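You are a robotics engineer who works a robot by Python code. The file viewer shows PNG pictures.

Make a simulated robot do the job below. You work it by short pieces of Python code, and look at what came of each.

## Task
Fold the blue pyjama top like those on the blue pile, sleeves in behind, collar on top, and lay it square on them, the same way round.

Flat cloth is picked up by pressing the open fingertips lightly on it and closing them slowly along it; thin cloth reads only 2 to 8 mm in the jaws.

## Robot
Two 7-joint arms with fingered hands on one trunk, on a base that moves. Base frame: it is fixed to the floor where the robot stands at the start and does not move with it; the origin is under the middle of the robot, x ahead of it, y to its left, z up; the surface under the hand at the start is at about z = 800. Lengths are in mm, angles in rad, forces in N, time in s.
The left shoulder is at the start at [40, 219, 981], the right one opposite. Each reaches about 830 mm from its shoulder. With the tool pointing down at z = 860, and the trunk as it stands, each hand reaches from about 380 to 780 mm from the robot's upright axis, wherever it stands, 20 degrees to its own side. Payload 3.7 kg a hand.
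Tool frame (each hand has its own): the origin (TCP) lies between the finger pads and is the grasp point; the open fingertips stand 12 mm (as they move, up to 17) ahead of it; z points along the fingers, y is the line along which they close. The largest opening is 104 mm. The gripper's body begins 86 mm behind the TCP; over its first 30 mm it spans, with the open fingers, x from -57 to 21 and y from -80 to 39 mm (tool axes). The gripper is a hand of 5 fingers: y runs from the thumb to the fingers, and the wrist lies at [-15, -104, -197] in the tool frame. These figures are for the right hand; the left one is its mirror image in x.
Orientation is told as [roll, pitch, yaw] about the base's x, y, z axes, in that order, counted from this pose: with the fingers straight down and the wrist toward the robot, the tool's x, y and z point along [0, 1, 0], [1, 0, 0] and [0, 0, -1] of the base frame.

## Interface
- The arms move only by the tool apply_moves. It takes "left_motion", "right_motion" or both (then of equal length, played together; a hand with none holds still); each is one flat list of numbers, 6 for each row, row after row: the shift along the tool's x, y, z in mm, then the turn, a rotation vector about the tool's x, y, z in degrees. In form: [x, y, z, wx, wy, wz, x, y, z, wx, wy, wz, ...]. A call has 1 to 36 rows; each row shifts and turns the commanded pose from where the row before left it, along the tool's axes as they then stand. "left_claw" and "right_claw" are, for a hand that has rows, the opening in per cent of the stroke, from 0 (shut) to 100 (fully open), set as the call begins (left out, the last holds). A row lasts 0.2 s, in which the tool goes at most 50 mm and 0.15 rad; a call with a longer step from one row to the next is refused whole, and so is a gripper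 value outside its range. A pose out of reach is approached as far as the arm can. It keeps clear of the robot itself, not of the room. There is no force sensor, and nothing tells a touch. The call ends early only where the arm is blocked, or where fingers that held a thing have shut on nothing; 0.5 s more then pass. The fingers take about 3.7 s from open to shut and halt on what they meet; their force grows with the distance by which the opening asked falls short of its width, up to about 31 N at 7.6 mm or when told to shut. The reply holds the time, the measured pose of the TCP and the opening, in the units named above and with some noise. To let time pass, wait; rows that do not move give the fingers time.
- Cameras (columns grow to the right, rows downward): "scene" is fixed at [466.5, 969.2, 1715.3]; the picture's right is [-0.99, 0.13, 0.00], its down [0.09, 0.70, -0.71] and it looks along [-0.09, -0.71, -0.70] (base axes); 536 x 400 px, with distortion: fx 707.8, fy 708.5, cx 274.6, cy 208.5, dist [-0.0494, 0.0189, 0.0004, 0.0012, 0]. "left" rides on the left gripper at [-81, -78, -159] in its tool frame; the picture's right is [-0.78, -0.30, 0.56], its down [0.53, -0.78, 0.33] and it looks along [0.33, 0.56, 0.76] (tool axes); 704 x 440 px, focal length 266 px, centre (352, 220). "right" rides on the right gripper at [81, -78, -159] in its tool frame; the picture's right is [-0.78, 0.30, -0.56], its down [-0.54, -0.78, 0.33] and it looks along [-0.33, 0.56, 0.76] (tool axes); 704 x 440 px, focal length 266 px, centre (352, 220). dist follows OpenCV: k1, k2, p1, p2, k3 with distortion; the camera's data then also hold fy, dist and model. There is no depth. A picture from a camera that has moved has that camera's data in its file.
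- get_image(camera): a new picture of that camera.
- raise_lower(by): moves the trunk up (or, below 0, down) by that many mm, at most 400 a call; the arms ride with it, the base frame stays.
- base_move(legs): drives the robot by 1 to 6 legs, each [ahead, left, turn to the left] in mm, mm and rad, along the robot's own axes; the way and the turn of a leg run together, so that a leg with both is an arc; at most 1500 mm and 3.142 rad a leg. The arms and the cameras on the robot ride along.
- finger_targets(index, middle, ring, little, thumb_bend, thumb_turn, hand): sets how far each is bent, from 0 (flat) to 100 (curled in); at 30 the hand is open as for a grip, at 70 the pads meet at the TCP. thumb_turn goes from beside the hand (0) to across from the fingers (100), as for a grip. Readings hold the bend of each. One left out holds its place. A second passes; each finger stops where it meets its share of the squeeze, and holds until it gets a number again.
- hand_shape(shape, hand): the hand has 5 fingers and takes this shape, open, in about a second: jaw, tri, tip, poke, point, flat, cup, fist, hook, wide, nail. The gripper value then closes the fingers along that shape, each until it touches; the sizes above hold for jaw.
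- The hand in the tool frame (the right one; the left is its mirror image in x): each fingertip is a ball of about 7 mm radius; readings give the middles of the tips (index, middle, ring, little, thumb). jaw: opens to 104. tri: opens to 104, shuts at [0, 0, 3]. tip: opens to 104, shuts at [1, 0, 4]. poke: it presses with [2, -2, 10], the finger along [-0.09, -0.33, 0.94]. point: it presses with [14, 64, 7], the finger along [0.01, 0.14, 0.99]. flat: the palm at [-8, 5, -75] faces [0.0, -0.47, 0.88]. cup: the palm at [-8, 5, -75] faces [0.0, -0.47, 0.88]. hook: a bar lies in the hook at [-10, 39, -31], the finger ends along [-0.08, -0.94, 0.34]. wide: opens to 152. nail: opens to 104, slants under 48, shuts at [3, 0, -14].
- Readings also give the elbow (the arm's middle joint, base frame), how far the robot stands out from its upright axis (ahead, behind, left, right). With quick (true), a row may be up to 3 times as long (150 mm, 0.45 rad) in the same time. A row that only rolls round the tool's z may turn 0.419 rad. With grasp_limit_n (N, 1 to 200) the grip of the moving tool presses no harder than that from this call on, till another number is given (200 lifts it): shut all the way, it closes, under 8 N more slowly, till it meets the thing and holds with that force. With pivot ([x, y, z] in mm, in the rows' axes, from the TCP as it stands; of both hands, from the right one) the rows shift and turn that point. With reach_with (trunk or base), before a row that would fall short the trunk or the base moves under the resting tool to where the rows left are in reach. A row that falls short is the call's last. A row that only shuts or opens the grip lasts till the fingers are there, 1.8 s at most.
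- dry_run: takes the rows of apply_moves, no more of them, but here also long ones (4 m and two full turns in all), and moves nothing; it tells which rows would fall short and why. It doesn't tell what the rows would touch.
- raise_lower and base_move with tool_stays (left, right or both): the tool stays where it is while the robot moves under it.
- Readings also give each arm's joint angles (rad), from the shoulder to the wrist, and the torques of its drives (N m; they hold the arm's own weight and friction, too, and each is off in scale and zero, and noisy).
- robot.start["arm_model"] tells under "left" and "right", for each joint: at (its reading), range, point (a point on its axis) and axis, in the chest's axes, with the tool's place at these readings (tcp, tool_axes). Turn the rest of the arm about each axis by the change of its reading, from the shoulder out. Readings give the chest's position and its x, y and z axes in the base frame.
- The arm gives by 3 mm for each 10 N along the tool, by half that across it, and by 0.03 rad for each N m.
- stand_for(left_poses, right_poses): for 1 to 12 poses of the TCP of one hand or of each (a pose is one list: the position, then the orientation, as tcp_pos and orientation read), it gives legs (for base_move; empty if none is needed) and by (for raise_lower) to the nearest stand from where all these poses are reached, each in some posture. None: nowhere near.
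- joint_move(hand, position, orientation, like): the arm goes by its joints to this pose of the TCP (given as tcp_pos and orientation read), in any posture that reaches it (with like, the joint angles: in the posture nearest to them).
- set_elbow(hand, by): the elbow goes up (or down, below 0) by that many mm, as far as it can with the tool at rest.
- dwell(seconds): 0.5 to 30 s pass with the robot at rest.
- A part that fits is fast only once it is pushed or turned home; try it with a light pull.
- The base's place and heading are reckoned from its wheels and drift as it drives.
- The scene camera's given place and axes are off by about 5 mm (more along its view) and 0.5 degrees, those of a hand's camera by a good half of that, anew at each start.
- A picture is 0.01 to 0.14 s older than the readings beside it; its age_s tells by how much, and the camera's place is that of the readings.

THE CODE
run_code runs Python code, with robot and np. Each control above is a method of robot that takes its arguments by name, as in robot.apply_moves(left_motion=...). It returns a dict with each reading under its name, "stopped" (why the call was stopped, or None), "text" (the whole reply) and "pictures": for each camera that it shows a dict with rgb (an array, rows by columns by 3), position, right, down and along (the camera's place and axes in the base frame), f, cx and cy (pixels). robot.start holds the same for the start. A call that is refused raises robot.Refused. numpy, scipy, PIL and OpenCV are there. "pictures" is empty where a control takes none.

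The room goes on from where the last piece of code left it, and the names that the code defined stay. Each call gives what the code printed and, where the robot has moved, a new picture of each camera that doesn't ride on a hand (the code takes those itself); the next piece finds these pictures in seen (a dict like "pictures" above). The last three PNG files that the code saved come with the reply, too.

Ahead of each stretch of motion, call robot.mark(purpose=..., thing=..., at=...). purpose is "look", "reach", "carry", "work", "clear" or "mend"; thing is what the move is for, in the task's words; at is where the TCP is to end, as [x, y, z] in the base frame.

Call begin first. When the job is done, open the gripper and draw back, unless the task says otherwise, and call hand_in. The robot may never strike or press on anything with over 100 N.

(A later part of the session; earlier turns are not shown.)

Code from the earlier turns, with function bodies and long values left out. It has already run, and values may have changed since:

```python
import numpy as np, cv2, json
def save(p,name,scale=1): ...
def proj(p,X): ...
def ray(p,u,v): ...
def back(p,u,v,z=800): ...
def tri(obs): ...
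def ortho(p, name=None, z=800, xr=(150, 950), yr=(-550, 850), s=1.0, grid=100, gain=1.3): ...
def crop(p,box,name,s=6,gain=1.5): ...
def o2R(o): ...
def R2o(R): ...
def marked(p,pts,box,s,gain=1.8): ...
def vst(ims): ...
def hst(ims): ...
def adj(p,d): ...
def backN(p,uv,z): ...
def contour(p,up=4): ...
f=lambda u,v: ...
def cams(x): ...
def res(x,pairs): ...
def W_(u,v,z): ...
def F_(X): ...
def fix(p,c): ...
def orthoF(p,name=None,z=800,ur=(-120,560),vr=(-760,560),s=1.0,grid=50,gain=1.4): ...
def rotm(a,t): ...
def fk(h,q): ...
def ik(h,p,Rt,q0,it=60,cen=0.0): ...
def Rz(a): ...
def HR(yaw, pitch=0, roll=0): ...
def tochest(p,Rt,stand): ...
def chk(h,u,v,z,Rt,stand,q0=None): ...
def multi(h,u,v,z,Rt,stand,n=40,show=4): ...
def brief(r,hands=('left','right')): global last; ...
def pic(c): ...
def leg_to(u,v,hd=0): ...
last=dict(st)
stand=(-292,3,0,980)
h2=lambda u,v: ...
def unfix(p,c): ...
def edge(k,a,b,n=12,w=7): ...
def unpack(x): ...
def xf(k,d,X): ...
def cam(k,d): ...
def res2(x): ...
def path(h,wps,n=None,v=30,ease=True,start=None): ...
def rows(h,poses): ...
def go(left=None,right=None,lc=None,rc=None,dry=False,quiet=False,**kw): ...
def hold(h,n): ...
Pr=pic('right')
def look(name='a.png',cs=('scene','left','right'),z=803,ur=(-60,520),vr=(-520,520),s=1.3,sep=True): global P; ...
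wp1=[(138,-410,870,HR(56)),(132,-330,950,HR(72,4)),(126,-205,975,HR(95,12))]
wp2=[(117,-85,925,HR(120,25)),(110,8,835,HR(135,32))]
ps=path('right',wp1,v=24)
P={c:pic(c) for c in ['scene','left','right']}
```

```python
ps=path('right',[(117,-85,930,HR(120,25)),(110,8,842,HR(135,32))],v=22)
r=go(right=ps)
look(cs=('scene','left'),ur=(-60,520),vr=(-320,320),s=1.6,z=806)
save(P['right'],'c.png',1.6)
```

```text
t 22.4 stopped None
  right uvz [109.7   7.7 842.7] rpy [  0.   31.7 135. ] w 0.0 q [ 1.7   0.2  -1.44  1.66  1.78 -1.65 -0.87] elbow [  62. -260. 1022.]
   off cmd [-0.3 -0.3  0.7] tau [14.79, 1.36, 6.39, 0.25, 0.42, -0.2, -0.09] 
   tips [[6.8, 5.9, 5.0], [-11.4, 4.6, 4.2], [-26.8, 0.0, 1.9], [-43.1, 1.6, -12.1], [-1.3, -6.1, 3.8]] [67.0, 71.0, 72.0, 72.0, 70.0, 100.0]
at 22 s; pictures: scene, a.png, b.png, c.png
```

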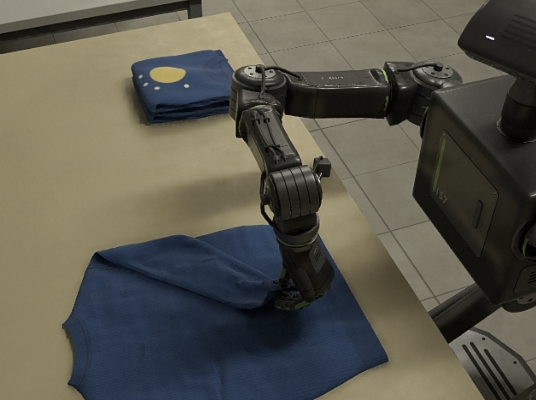

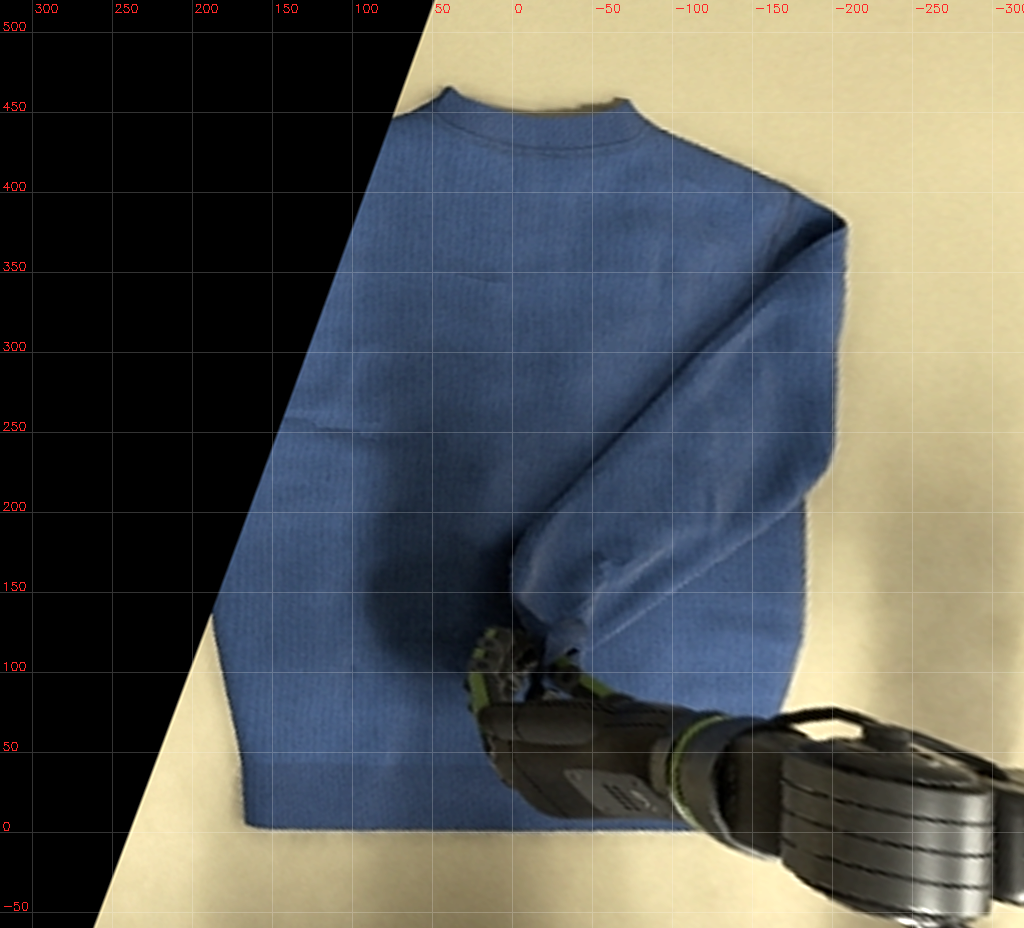

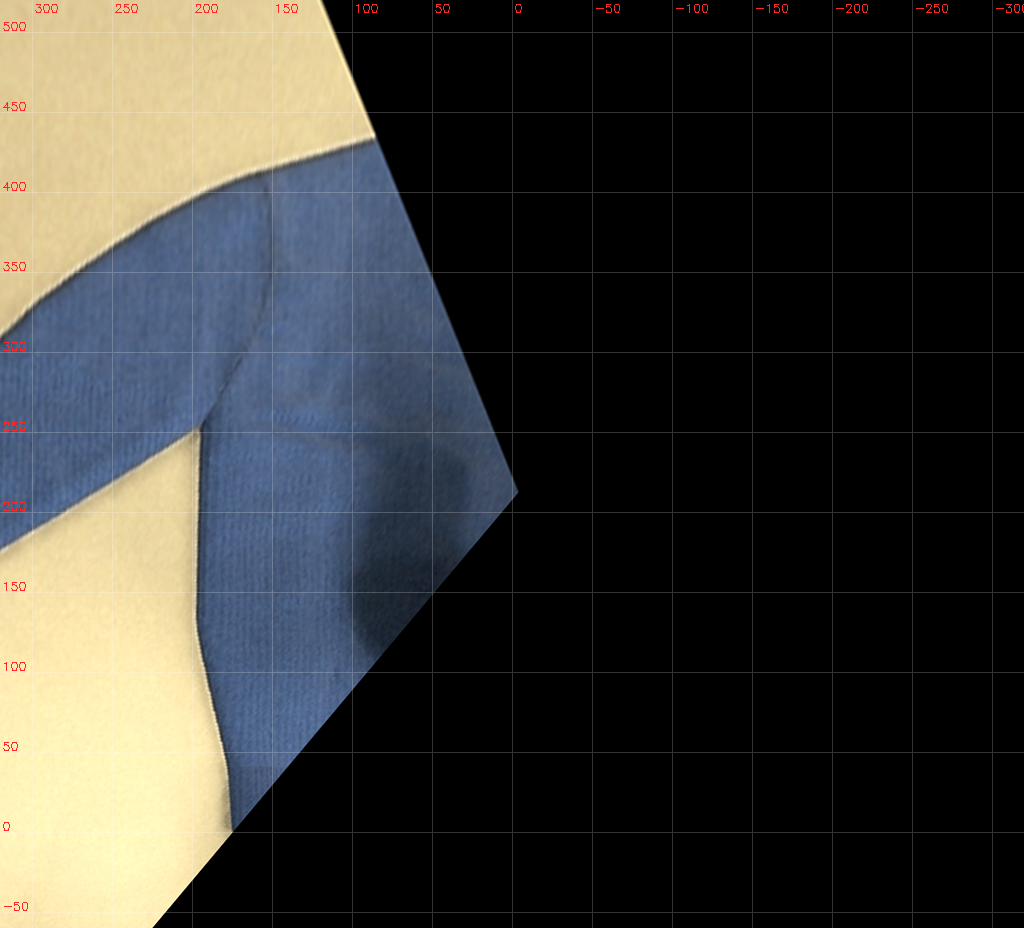

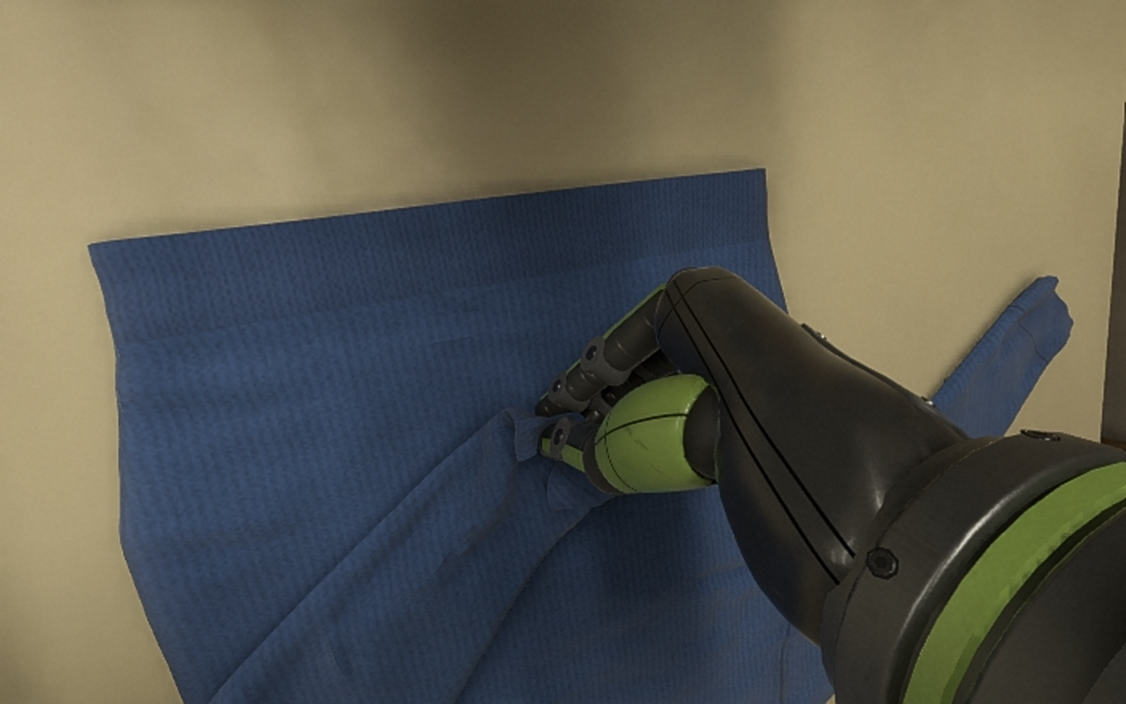

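```python
r=go(right=path('right',[(108,16,833,HR(135,32))],n=2))
robot.mark(purpose='clear',thing='right sleeve cuff of the blue pyjama top',at=W_(70,55,885).tolist())
ps=hold('right',3)+path('right',[(92,32,837,HR(135,32)),(72,52,850,HR(133,30)),(70,55,890,HR(125,22))],n=7)
r=go(right=ps,rc=42)
P={c:pic(c) for c in ['scene','left','right']}
save(P['scene'],'a.png',2.2); save(P['right'],'b.png',1.6)
```

```text
t 23.1 stopped None
  right uvz [107.4  16.1 833.6] rpy [  0.1  31.8 135.1] w 0.0 q [ 1.68  0.18 -1.45  1.65  1.76 -1.64 -0.86] elbow [  63. -252. 1018.]
   off cmd [-0.6  0.1  0.6] tau [14.46, 1.09, 6.21, -0.14, 0.33, -0.09, -0.06] 
   tips [[6.8, 5.9, 5.0], [-11.4, 4.6, 4.2], [-26.8, 0.0, 1.9], [-43.1, 1.6, -12.1], [-1.3, -6.1, 3.8]] [67.0, 71.0, 72.0, 72.0, 70.0, 100.0]
t 26.4 stopped None
  right uvz [ 69.2  54.8 890.6] rpy [  0.1  22.  124.8] w 44.8 q [ 1.72  0.13 -1.31  1.61  1.9  -1.63 -0.63] elbow [  62. -238. 1033.]
   off cmd [-0.8 -0.2  0.6] tau [14.21, 0.65, 6.25, -0.44, 0.5, -0.04, -0.1] 
   tips [[6.4, 29.7, 4.4], [-10.6, 28.7, 4.6], [-27.4, 28.3, 0.3], [-43.2, 31.1, -13.4], [-0.5, -30.2, 3.1]] [53.0, 53.0, 53.0, 53.0, 52.0, 100.0]
at 26 s; pictures: scene, a.png, b.png
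```

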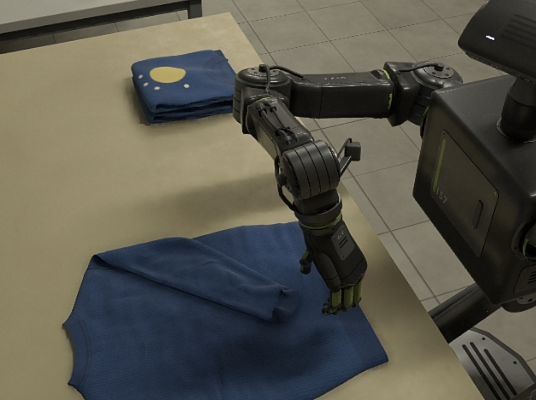

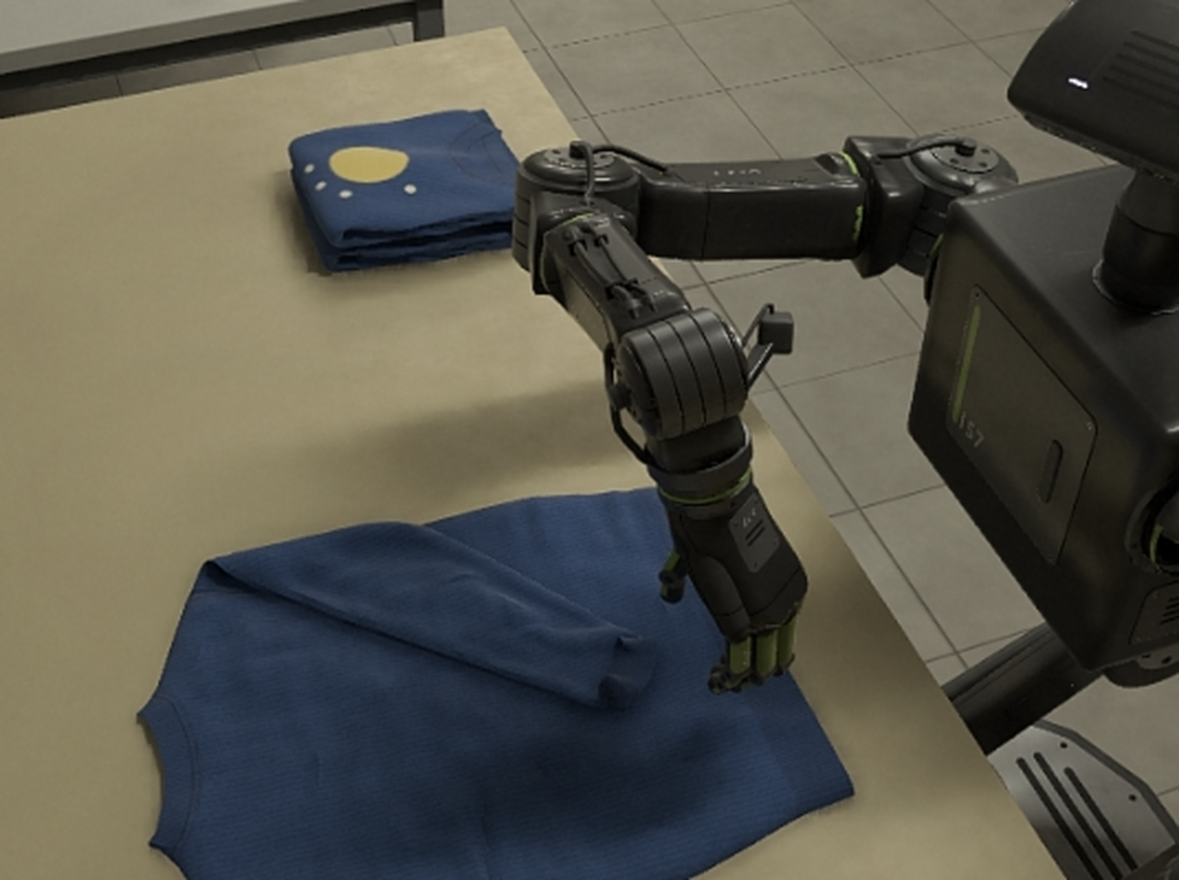

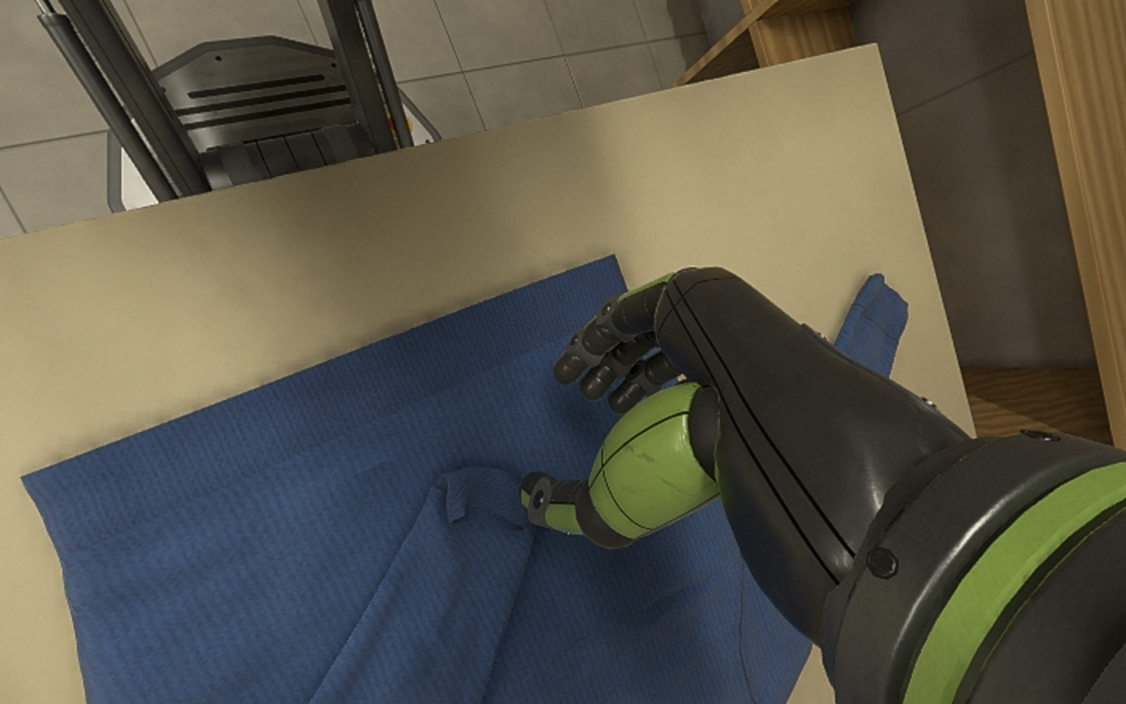

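```python
crop(P['right'],(240,260,370,370),'a.png',8,2.0); crop(P['scene'],(240,265,320,335),'b.png',10,2.2)
orthoF(P['left'],'c.png',z=809,ur=(50,450),vr=(150,520),s=2.4,gain=1.6)
```

```text
at 26 s; pictures: a.png, b.png, c.png
```

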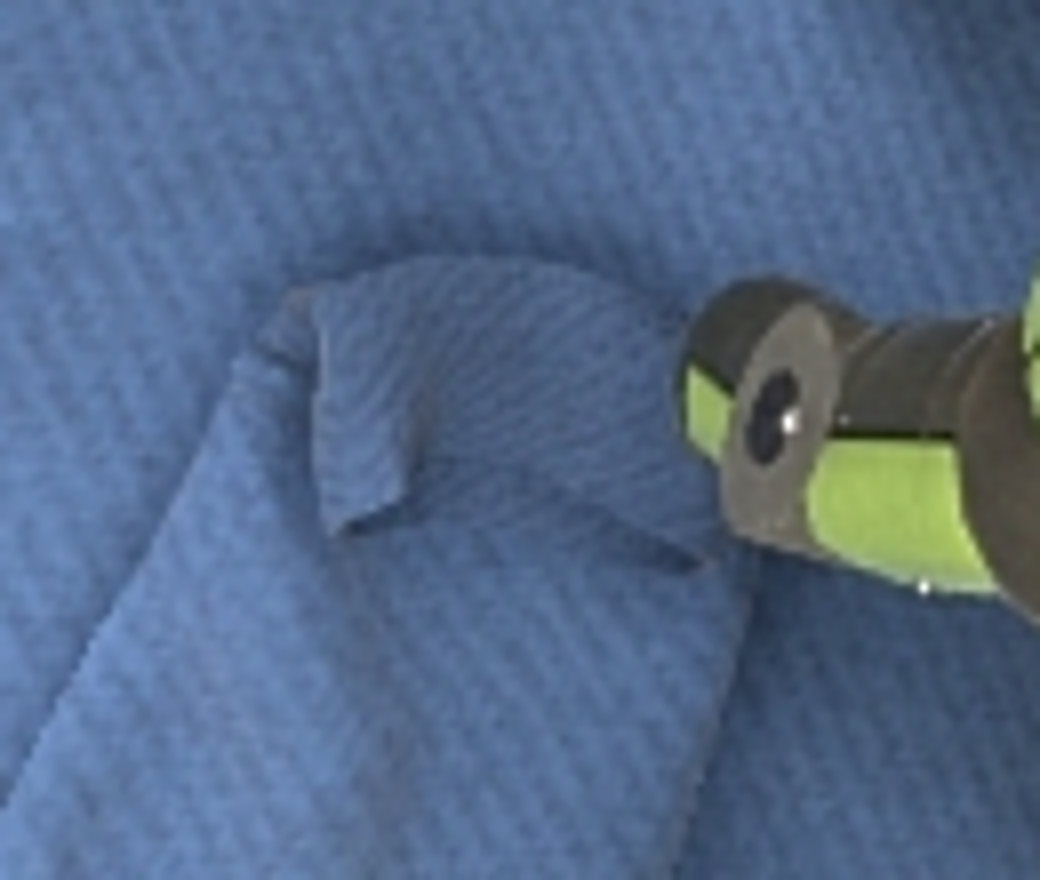

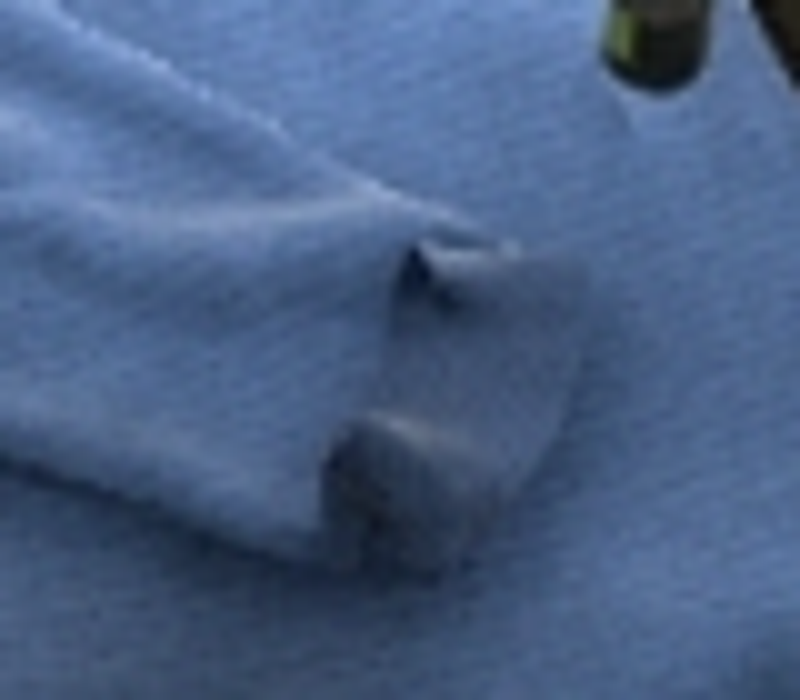

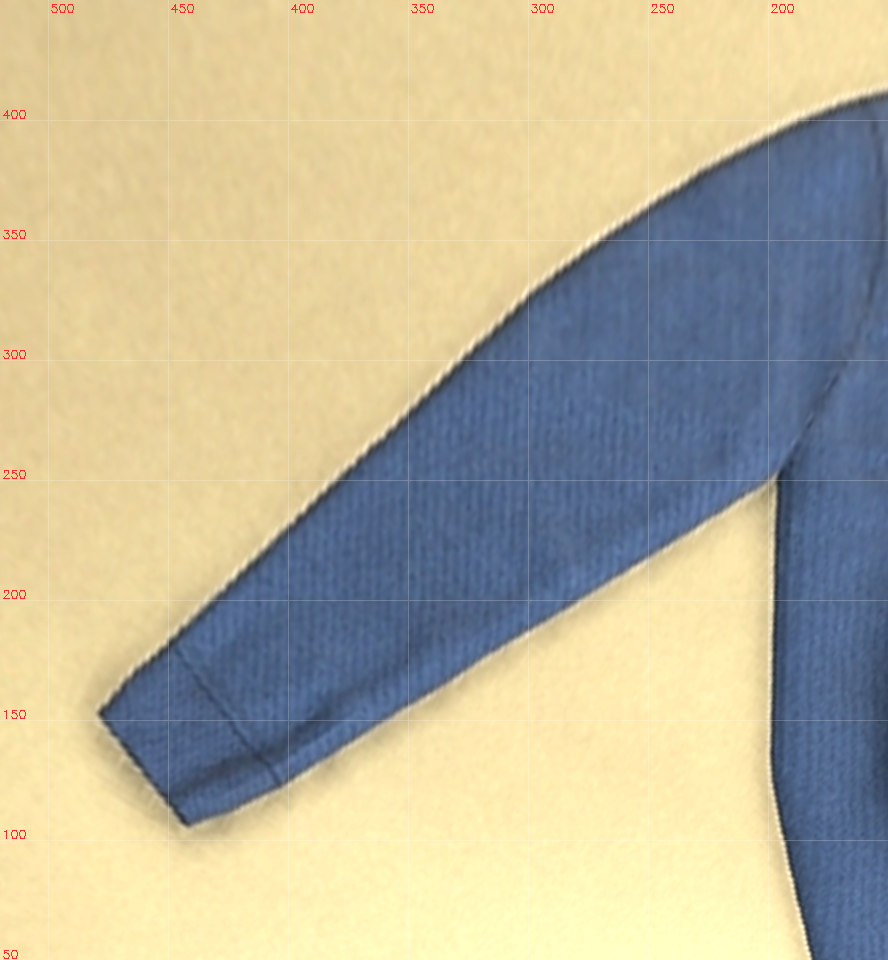

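```python
robot.mark(purpose='reach',thing='left sleeve cuff of the blue pyjama top',at=W_(136,446,811).tolist())
pl=path('left',[(100,458,920,HR(-38)),(134,448,850,HR(-52)),(135.5,446,824,HR(-52))],n=16)
pr=path('right',[(170,-50,925,HR(105,10,-8)),(325,-165,905,HR(86,0,-15))],n=16)
go(left=pl,right=pr,dry=True)
r=go(left=pl,right=pr,lc=32,rc=42)
P={c:pic(c) for c in ['scene','left','right']}
crop(P['left'],(224,160,504,400),'a.png',4,1.5); orthoF(P['left'],'b.png',z=808,ur=(50,250),vr=(350,550),s=4,gain=1.6,grid=25); save(P['right'],'c.png',1.6)
```

```text
16 {'left': (np.float64(25.8), np.float64(0.092)), 'right': (np.float64(31.3), np.float64(0.085))} every row is in reach
left fingertips at the last pose, as now bent (base frame): [[319.0, 649.0, 822.0], [331.0, 662.0, 821.0], [342.0, 674.0, 825.0], [350.0, 687.0, 844.0], [233.0, 728.0, 823.0]]
right fingertips at the last pose, as now bent (base frame): [[584.0, 163.0, 899.0], [600.0, 165.0, 904.0], [615.0, 167.0, 912.0], [626.0, 171.0, 929.0], [598.0, 105.0, 902.0]]
t 30.8 stopped None
  left uvz [136.  445.8 825.8] rpy [ -0.2   0.  -51.9] w 33.3 q [ 0.71  1.43 -0.46  1.57  1.94 -1.38 -0.82] elbow [-202.  535.  954.]
  right uvz [ 325.3 -165.5  904.3] rpy [-14.8   0.   86.3] w 44.8 q [ 1.59  0.57 -1.15  1.06  1.8  -1.41 -1.09] elbow [  27. -371.  995.]
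   off cmd [ 0.5 -0.2  1.8] tau [8.77, 10.69, 4.84, 0.86, 0.59, 0.51, -0.01] 
   tips [[-6.4, 24.0, 4.2], [10.9, 24.3, 4.1], [26.8, 23.6, 0.3], [42.1, 25.8, -11.9], [0.3, -24.6, 3.5]] [57.0, 57.0, 57.0, 57.0, 57.0, 100.0]
   off cmd [ 0.3 -0.5 -0.7] tau [17.46, 0.72, 5.59, 1.93, 0.77, 0.33, -0.09] 
   tips [[6.4, 29.7, 4.4], [-10.6, 28.7, 4.6], [-27.4, 28.3, 0.3], [-43.2, 31.1, -13.4], [-0.5, -30.2, 3.1]] [53.0, 53.0, 53.0, 53.0, 52.0, 100.0]
at 31 s; pictures: scene, a.png, b.png, c.png
```

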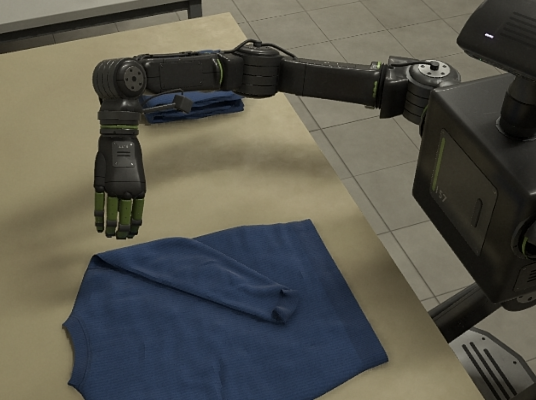

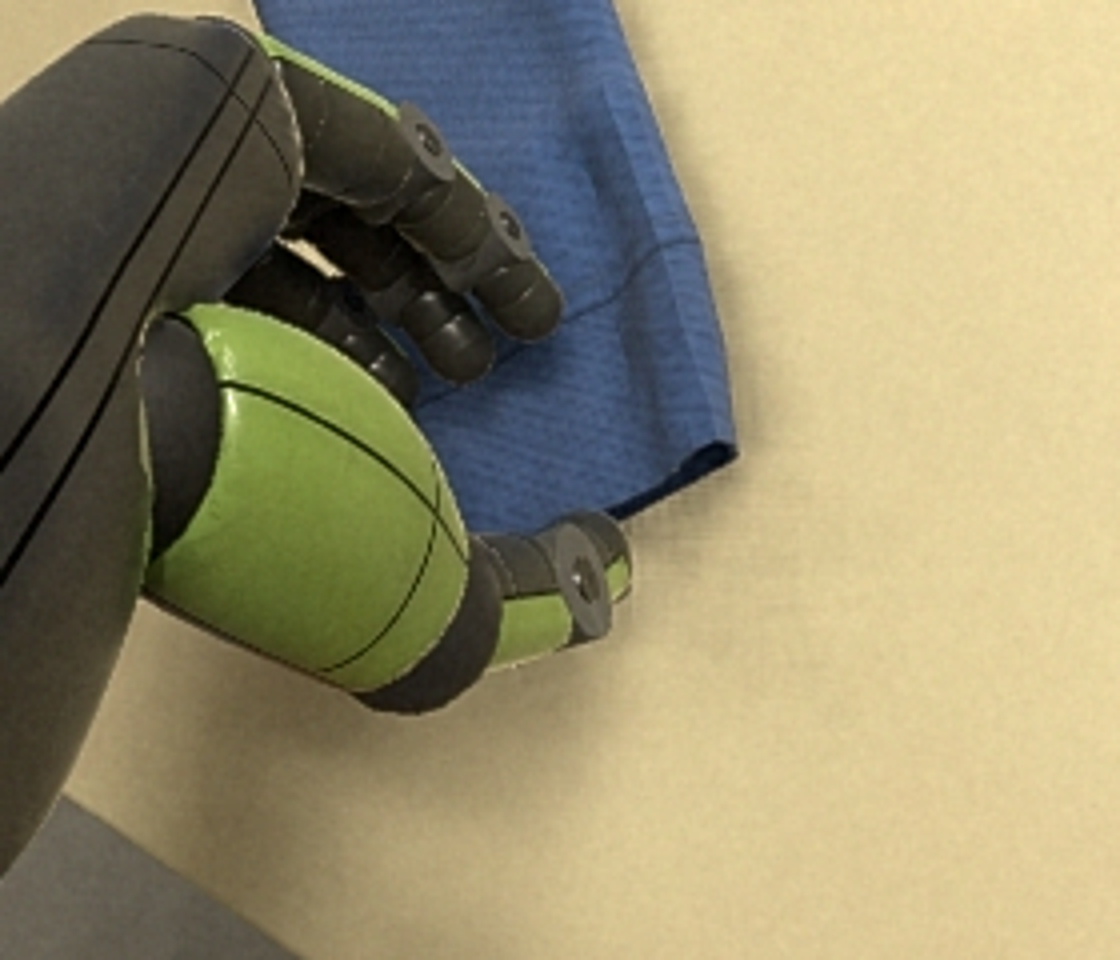

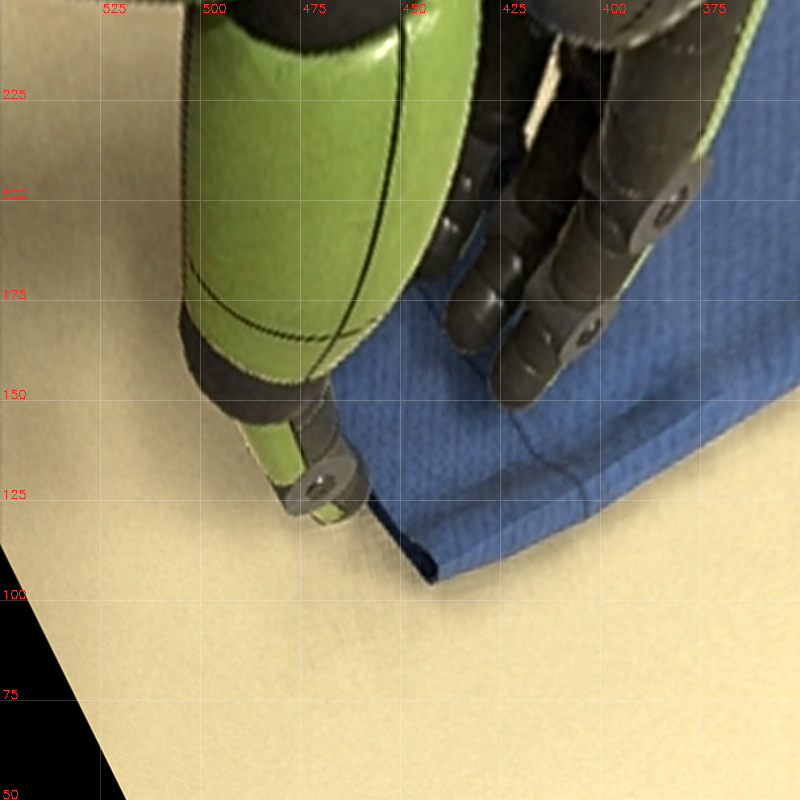

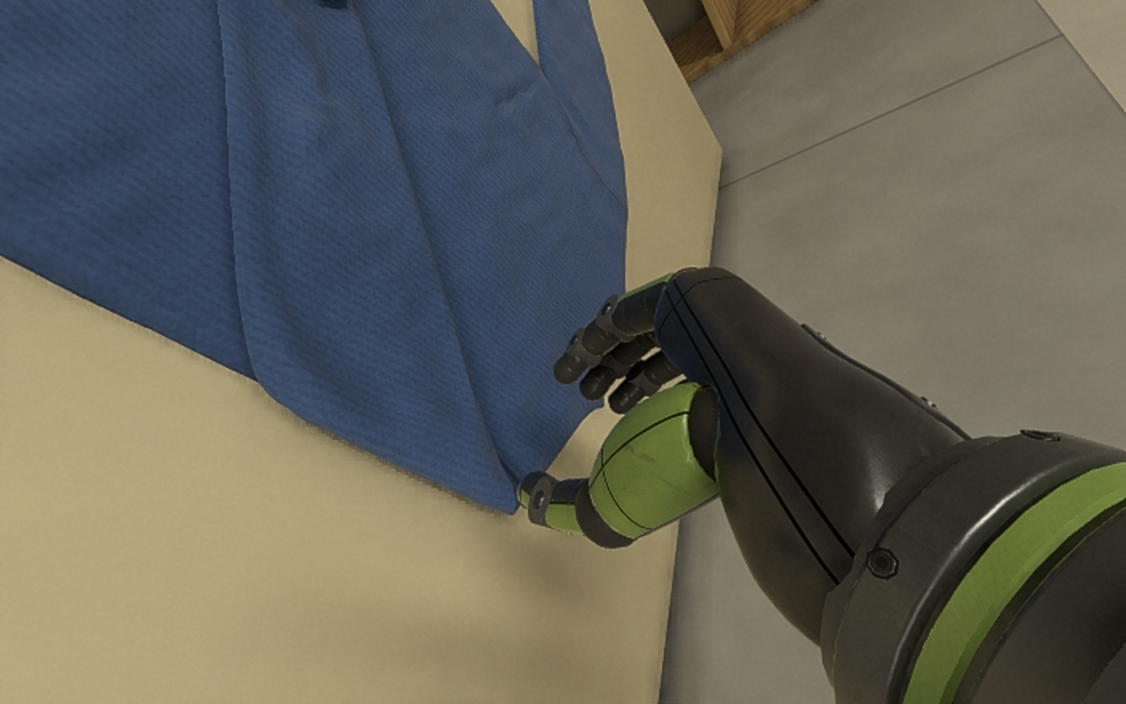

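```python
r=go(left=path('left',[(135.5,446,810,HR(-52,-3))],n=3))
crop(pic('left'),(284,200,444,360),'a.png',6,1.5)
```

```text
t 31.8 stopped None
  left uvz [135.9 445.5 811.2] rpy [ -0.1  -3.1 -51.8] w 33.3 q [ 0.62  1.48 -0.47  1.58  2.04 -1.26 -0.9 ] elbow [-215.  538.  963.]
   off cmd [ 0.4 -0.5  1.2] tau [8.12, 11.2, 5.04, 0.68, 0.63, 0.66, -0.05] 
   tips [[-6.4, 24.0, 4.2], [10.9, 24.3, 4.1], [26.8, 23.6, 0.3], [42.1, 25.8, -11.9], [0.3, -24.6, 3.5]] [57.0, 57.0, 57.0, 57.0, 57.0, 100.0]
at 32 s; pictures: scene, a.png
```

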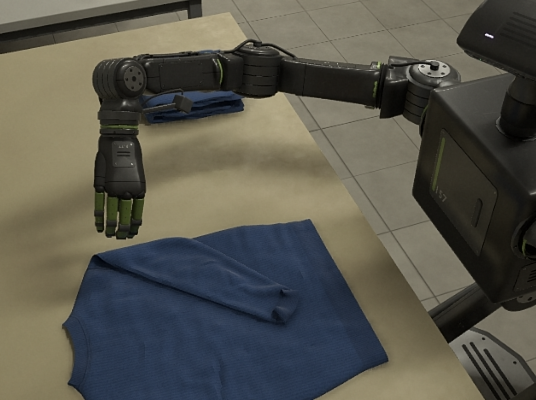

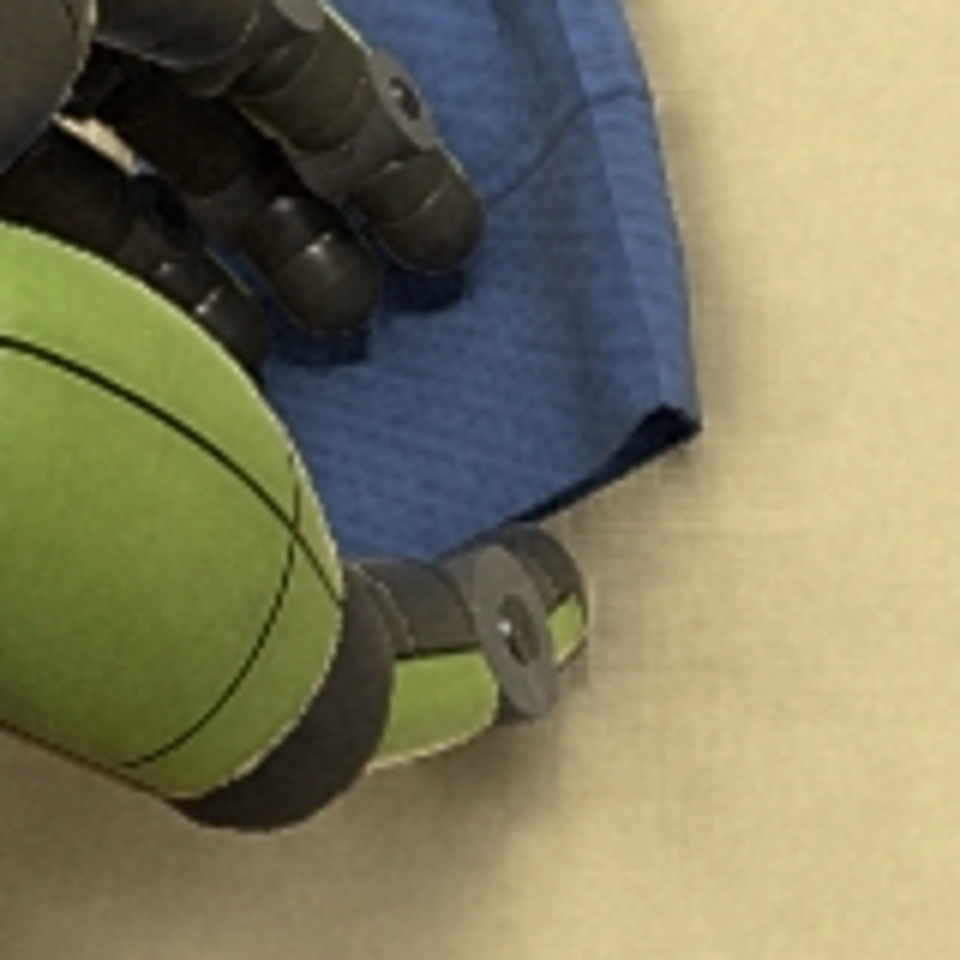

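```python
r=go(left=path('left',[(135.5,446,806,HR(-52,-3))],n=2))
crop(pic('left'),(284,200,444,360),'a.png',6,1.5)
```

```text
t 32.9 stopped None
  left uvz [135.9 445.7 808.5] rpy [  0.1  -3.1 -51.8] w 33.6 q [ 0.61  1.49 -0.48  1.58  2.04 -1.25 -0.91] elbow [-216.  538.  963.]
   off cmd [ 0.4 -0.3  2.5] tau [5.75, 10.64, 3.81, 0.84, 0.38, 0.4, -0.13] 
   tips [[-6.4, 24.0, 4.2], [10.9, 24.3, 4.1], [26.8, 23.6, 0.3], [42.1, 25.8, -11.9], [0.1, -24.9, 3.3]] [57.0, 57.0, 57.0, 57.0, 57.0, 100.0]
at 33 s; pictures: scene, a.png
```

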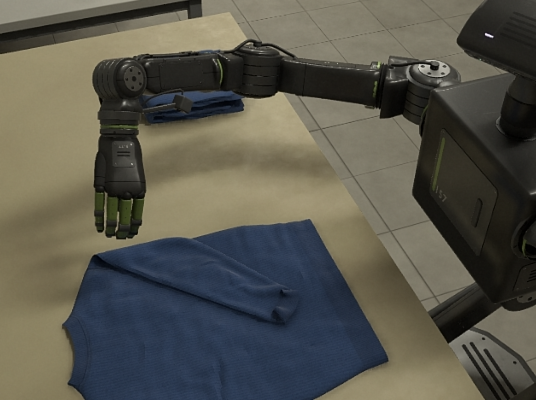

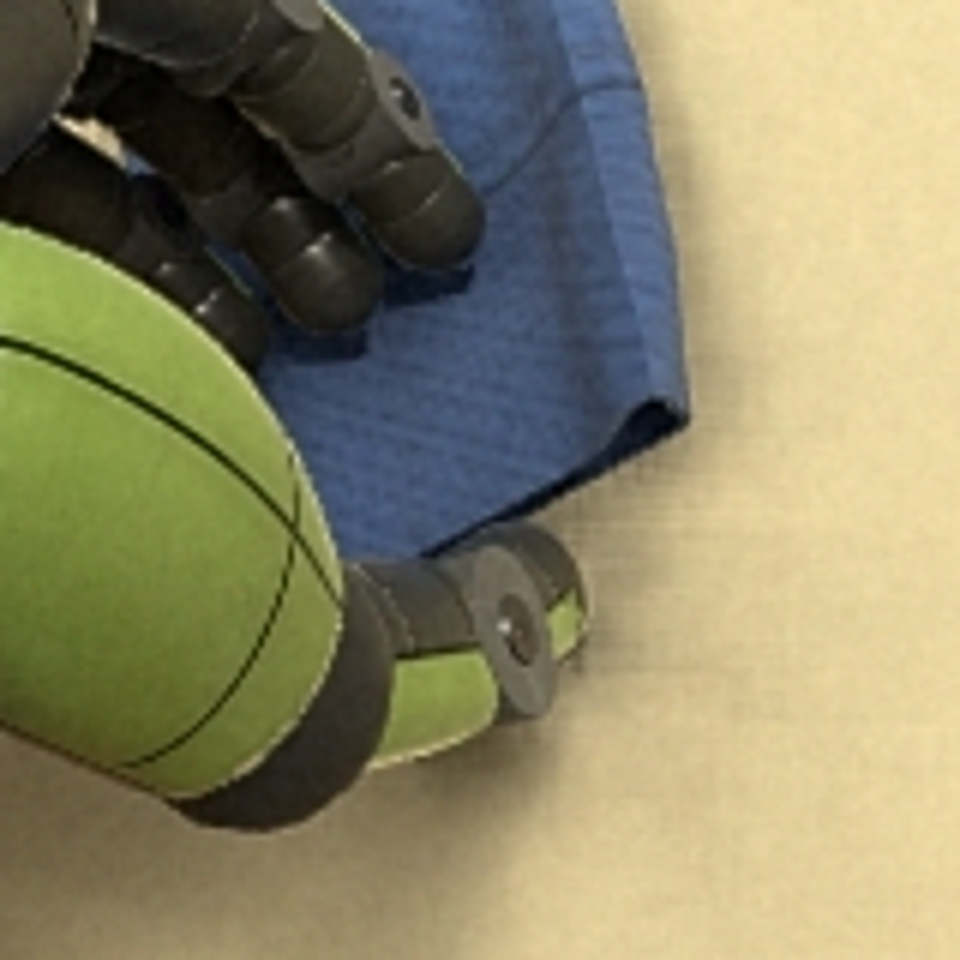

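```python
def closing(h,u,v,z,yaw,shift,pitch0=0,pitch1=0,roll=0,n=6,tail=2,z1=None):
    d=np.array([np.cos(np.radians(yaw)),np.sin(np.radians(yaw))]); out=[]
    for i in range(1,n+1):
        f_=i/n; out.append((W_(u+d[0]*shift*f_,v+d[1]*shift*f_,z if z1 is None else z+(z1-z)*f_),HR(yaw,pitch0+(pitch1-pitch0)*f_,roll)))
    return out+[out[-1]]*tail
r=go(left=closing('left',135.5,446,805.5,-52,13,-1,0),lc=0)
crop(pic('left'),(284,200,444,360),'a.png',6,1.5)
look(cs=(),); orthoF(P['scene'],'b.png',z=805,ur=(-60,520),vr=(-320,320),s=1.4,gain=1.6); save(P['left'],'c.png',1.6)
```

```text
t 35.0 stopped None
  left uvz [144.7 434.6 808. ] rpy [  0.1  -0.1 -51.9] w 0.0 q [ 0.69  1.4  -0.48  1.58  1.9  -1.34 -0.81] elbow [-196.  534.  944.]
   off cmd [ 1.2 -1.2  2.5] tau [6.52, 9.2, 3.81, 0.53, 0.18, 0.34, -0.07] 
   tips [[-4.3, 3.2, 4.3], [10.0, -0.5, 4.6], [27.6, 0.3, 1.3], [42.6, 0.3, -12.0], [1.5, -2.6, 3.9]] [69.0, 71.0, 72.0, 72.0, 70.0, 100.0]
at 35 s; pictures: scene, a.png, b.png, c.png
```

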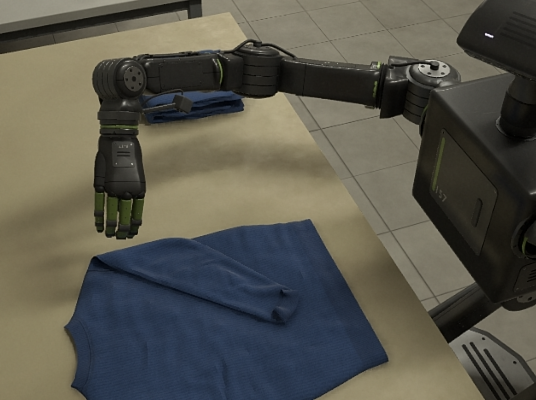

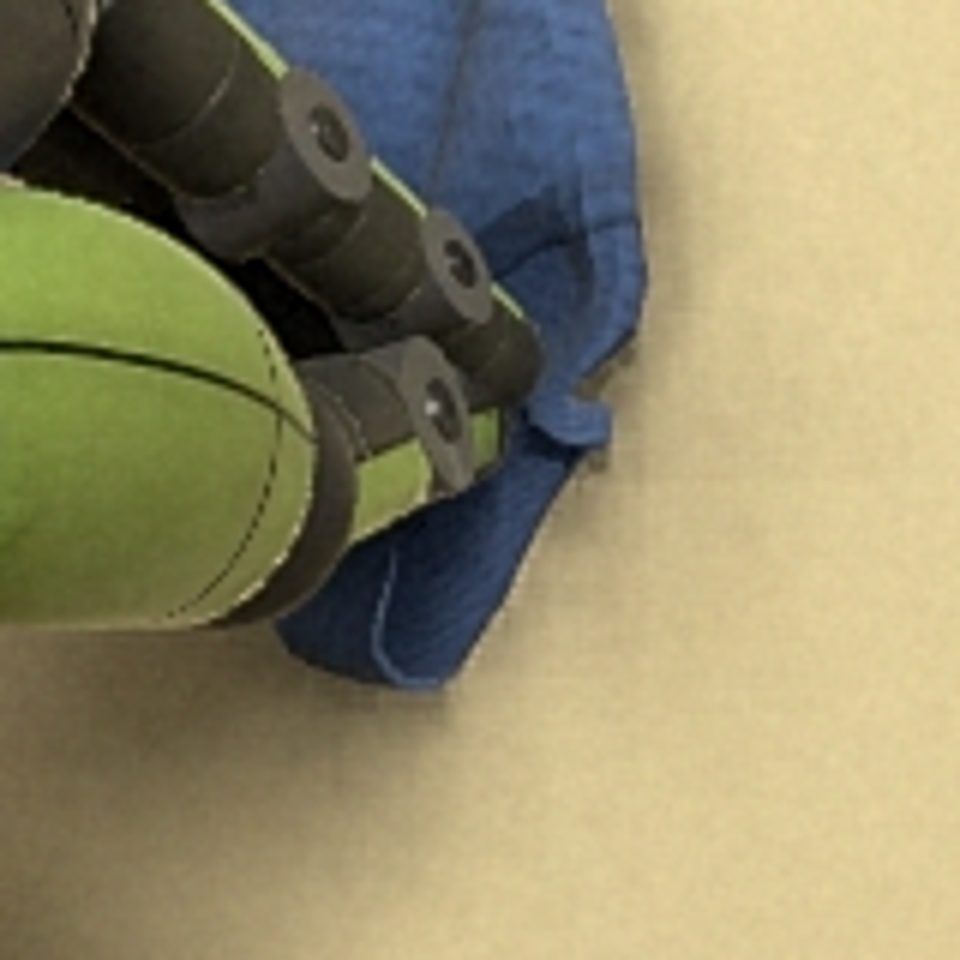

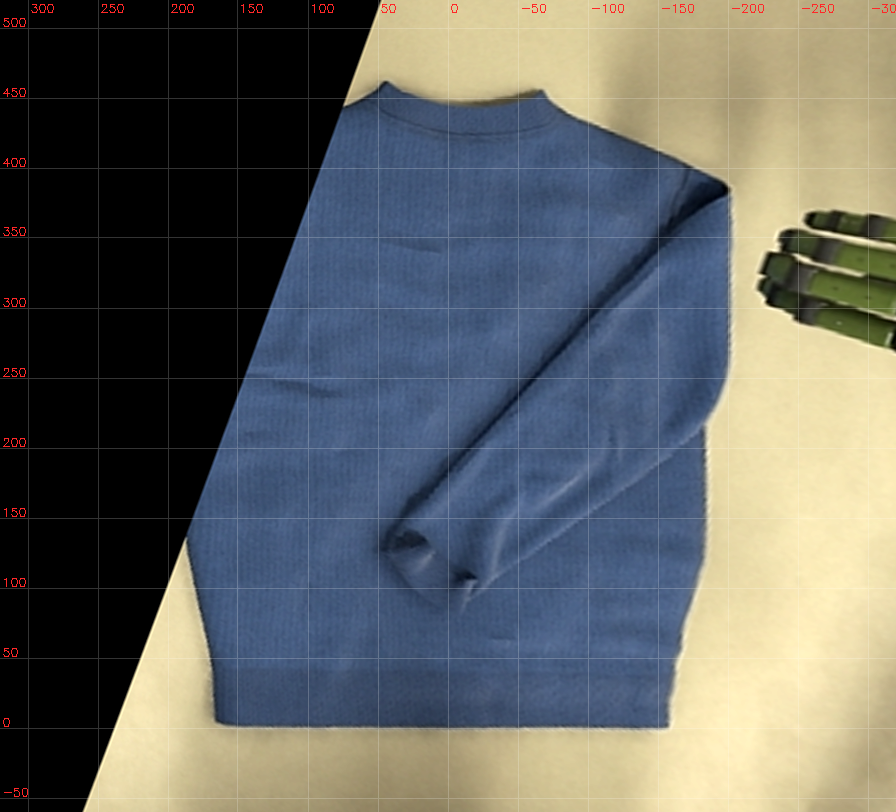

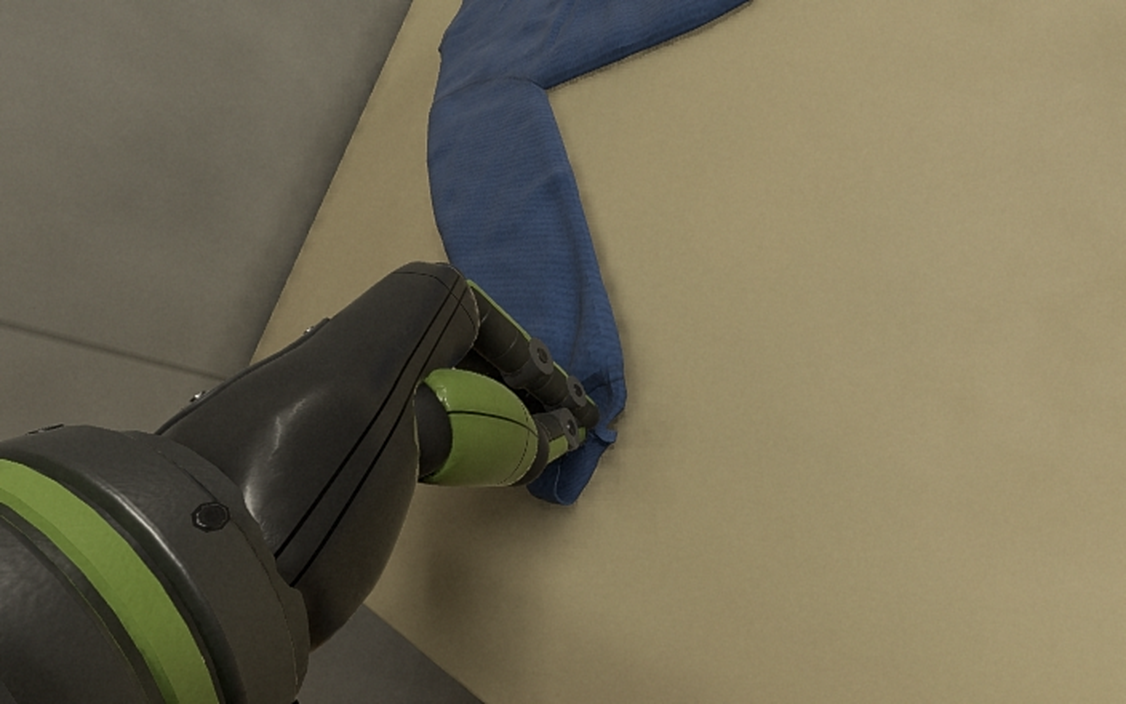

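```python
robot.mark(purpose='work',thing='left sleeve of the blue pyjama top, folded in over the back',at=W_(110,-15,835).tolist())
r=go(left=path('left',[(143,416,865,HR(-57))],n=4))
P={c:pic(c) for c in ['scene','left','right']}
crop(P['left'],(284,200,444,360),'a.png',6,1.5); save(P['left'],'b.png',1.6)
```

```text
t 36.5 stopped None
  left uvz [143.1 415.6 865.9] rpy [ -0.1  -0.1 -56.7] w 0.0 q [ 0.89  1.31 -0.45  1.58  1.86 -1.57 -0.74] elbow [-168.  526.  939.]
   off cmd [ 0.1 -0.4  0.9] tau [8.72, 8.65, 4.56, 1.17, 0.57, 0.69, -0.08] 
   tips [[-6.1, 4.0, 4.0], [10.6, 1.6, 4.1], [28.5, 3.6, 0.6], [42.1, 5.7, -11.4], [1.5, -4.7, 2.6]] [68.0, 71.0, 71.0, 71.0, 70.0, 100.0]
at 37 s; pictures: scene, a.png, b.png
```

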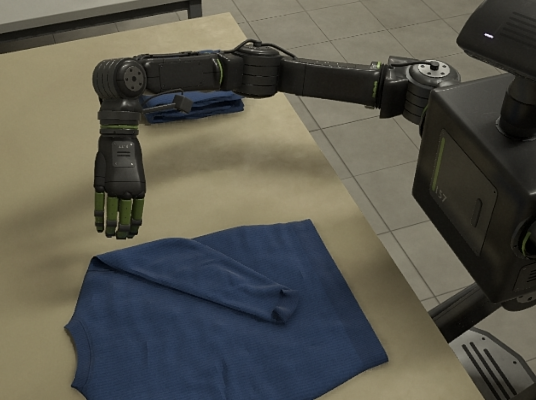

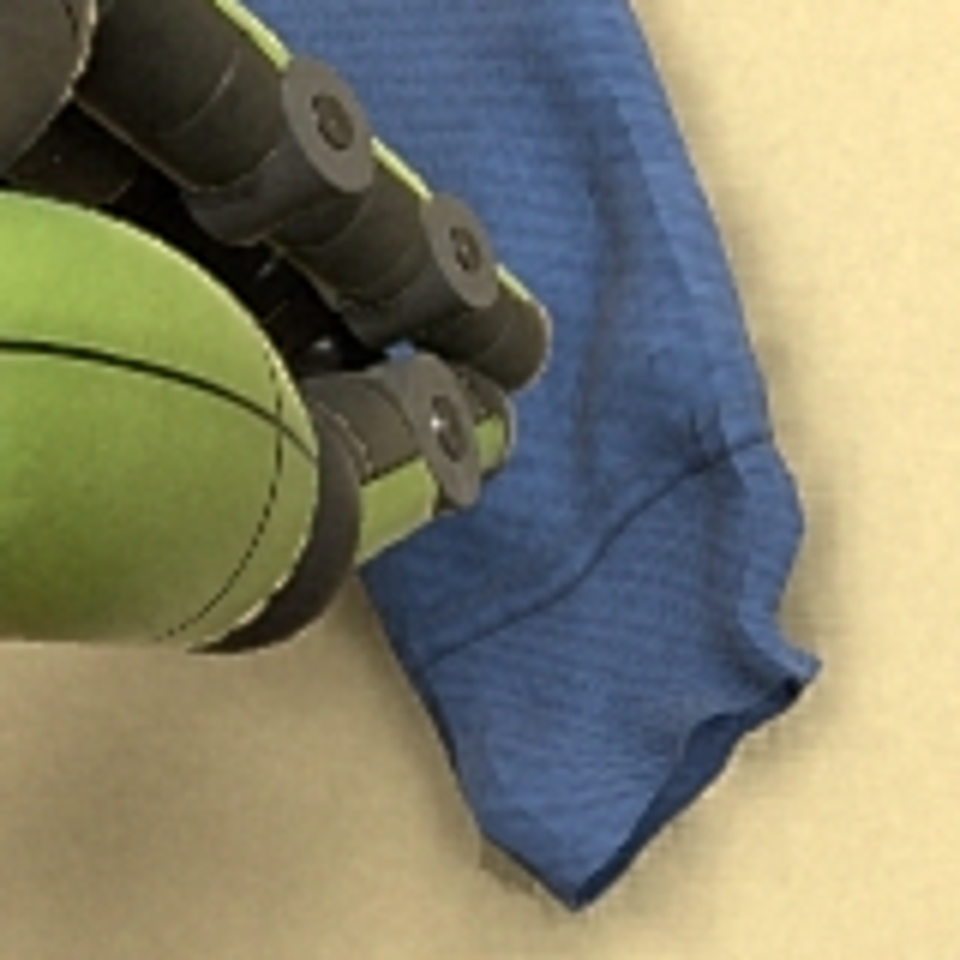

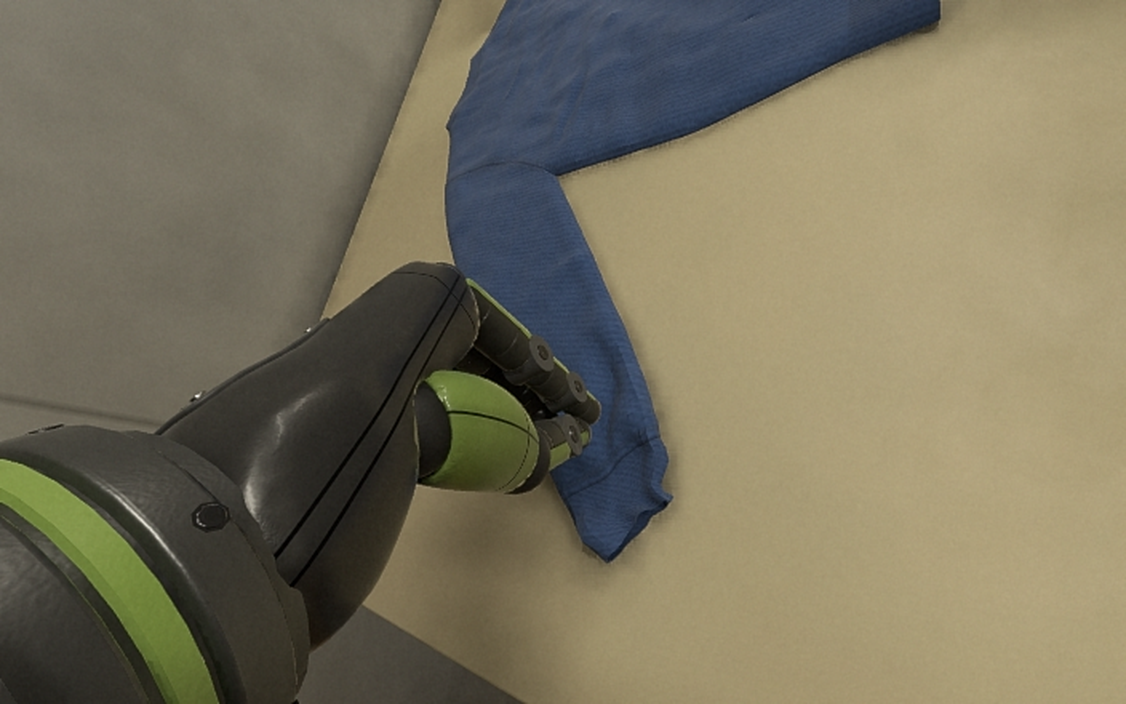

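```python
orthoF(P['left'],'a.png',z=802,ur=(50,450),vr=(150,520),s=2.4,gain=1.6,grid=25)
```

```text
at 37 s; pictures: a.png
```

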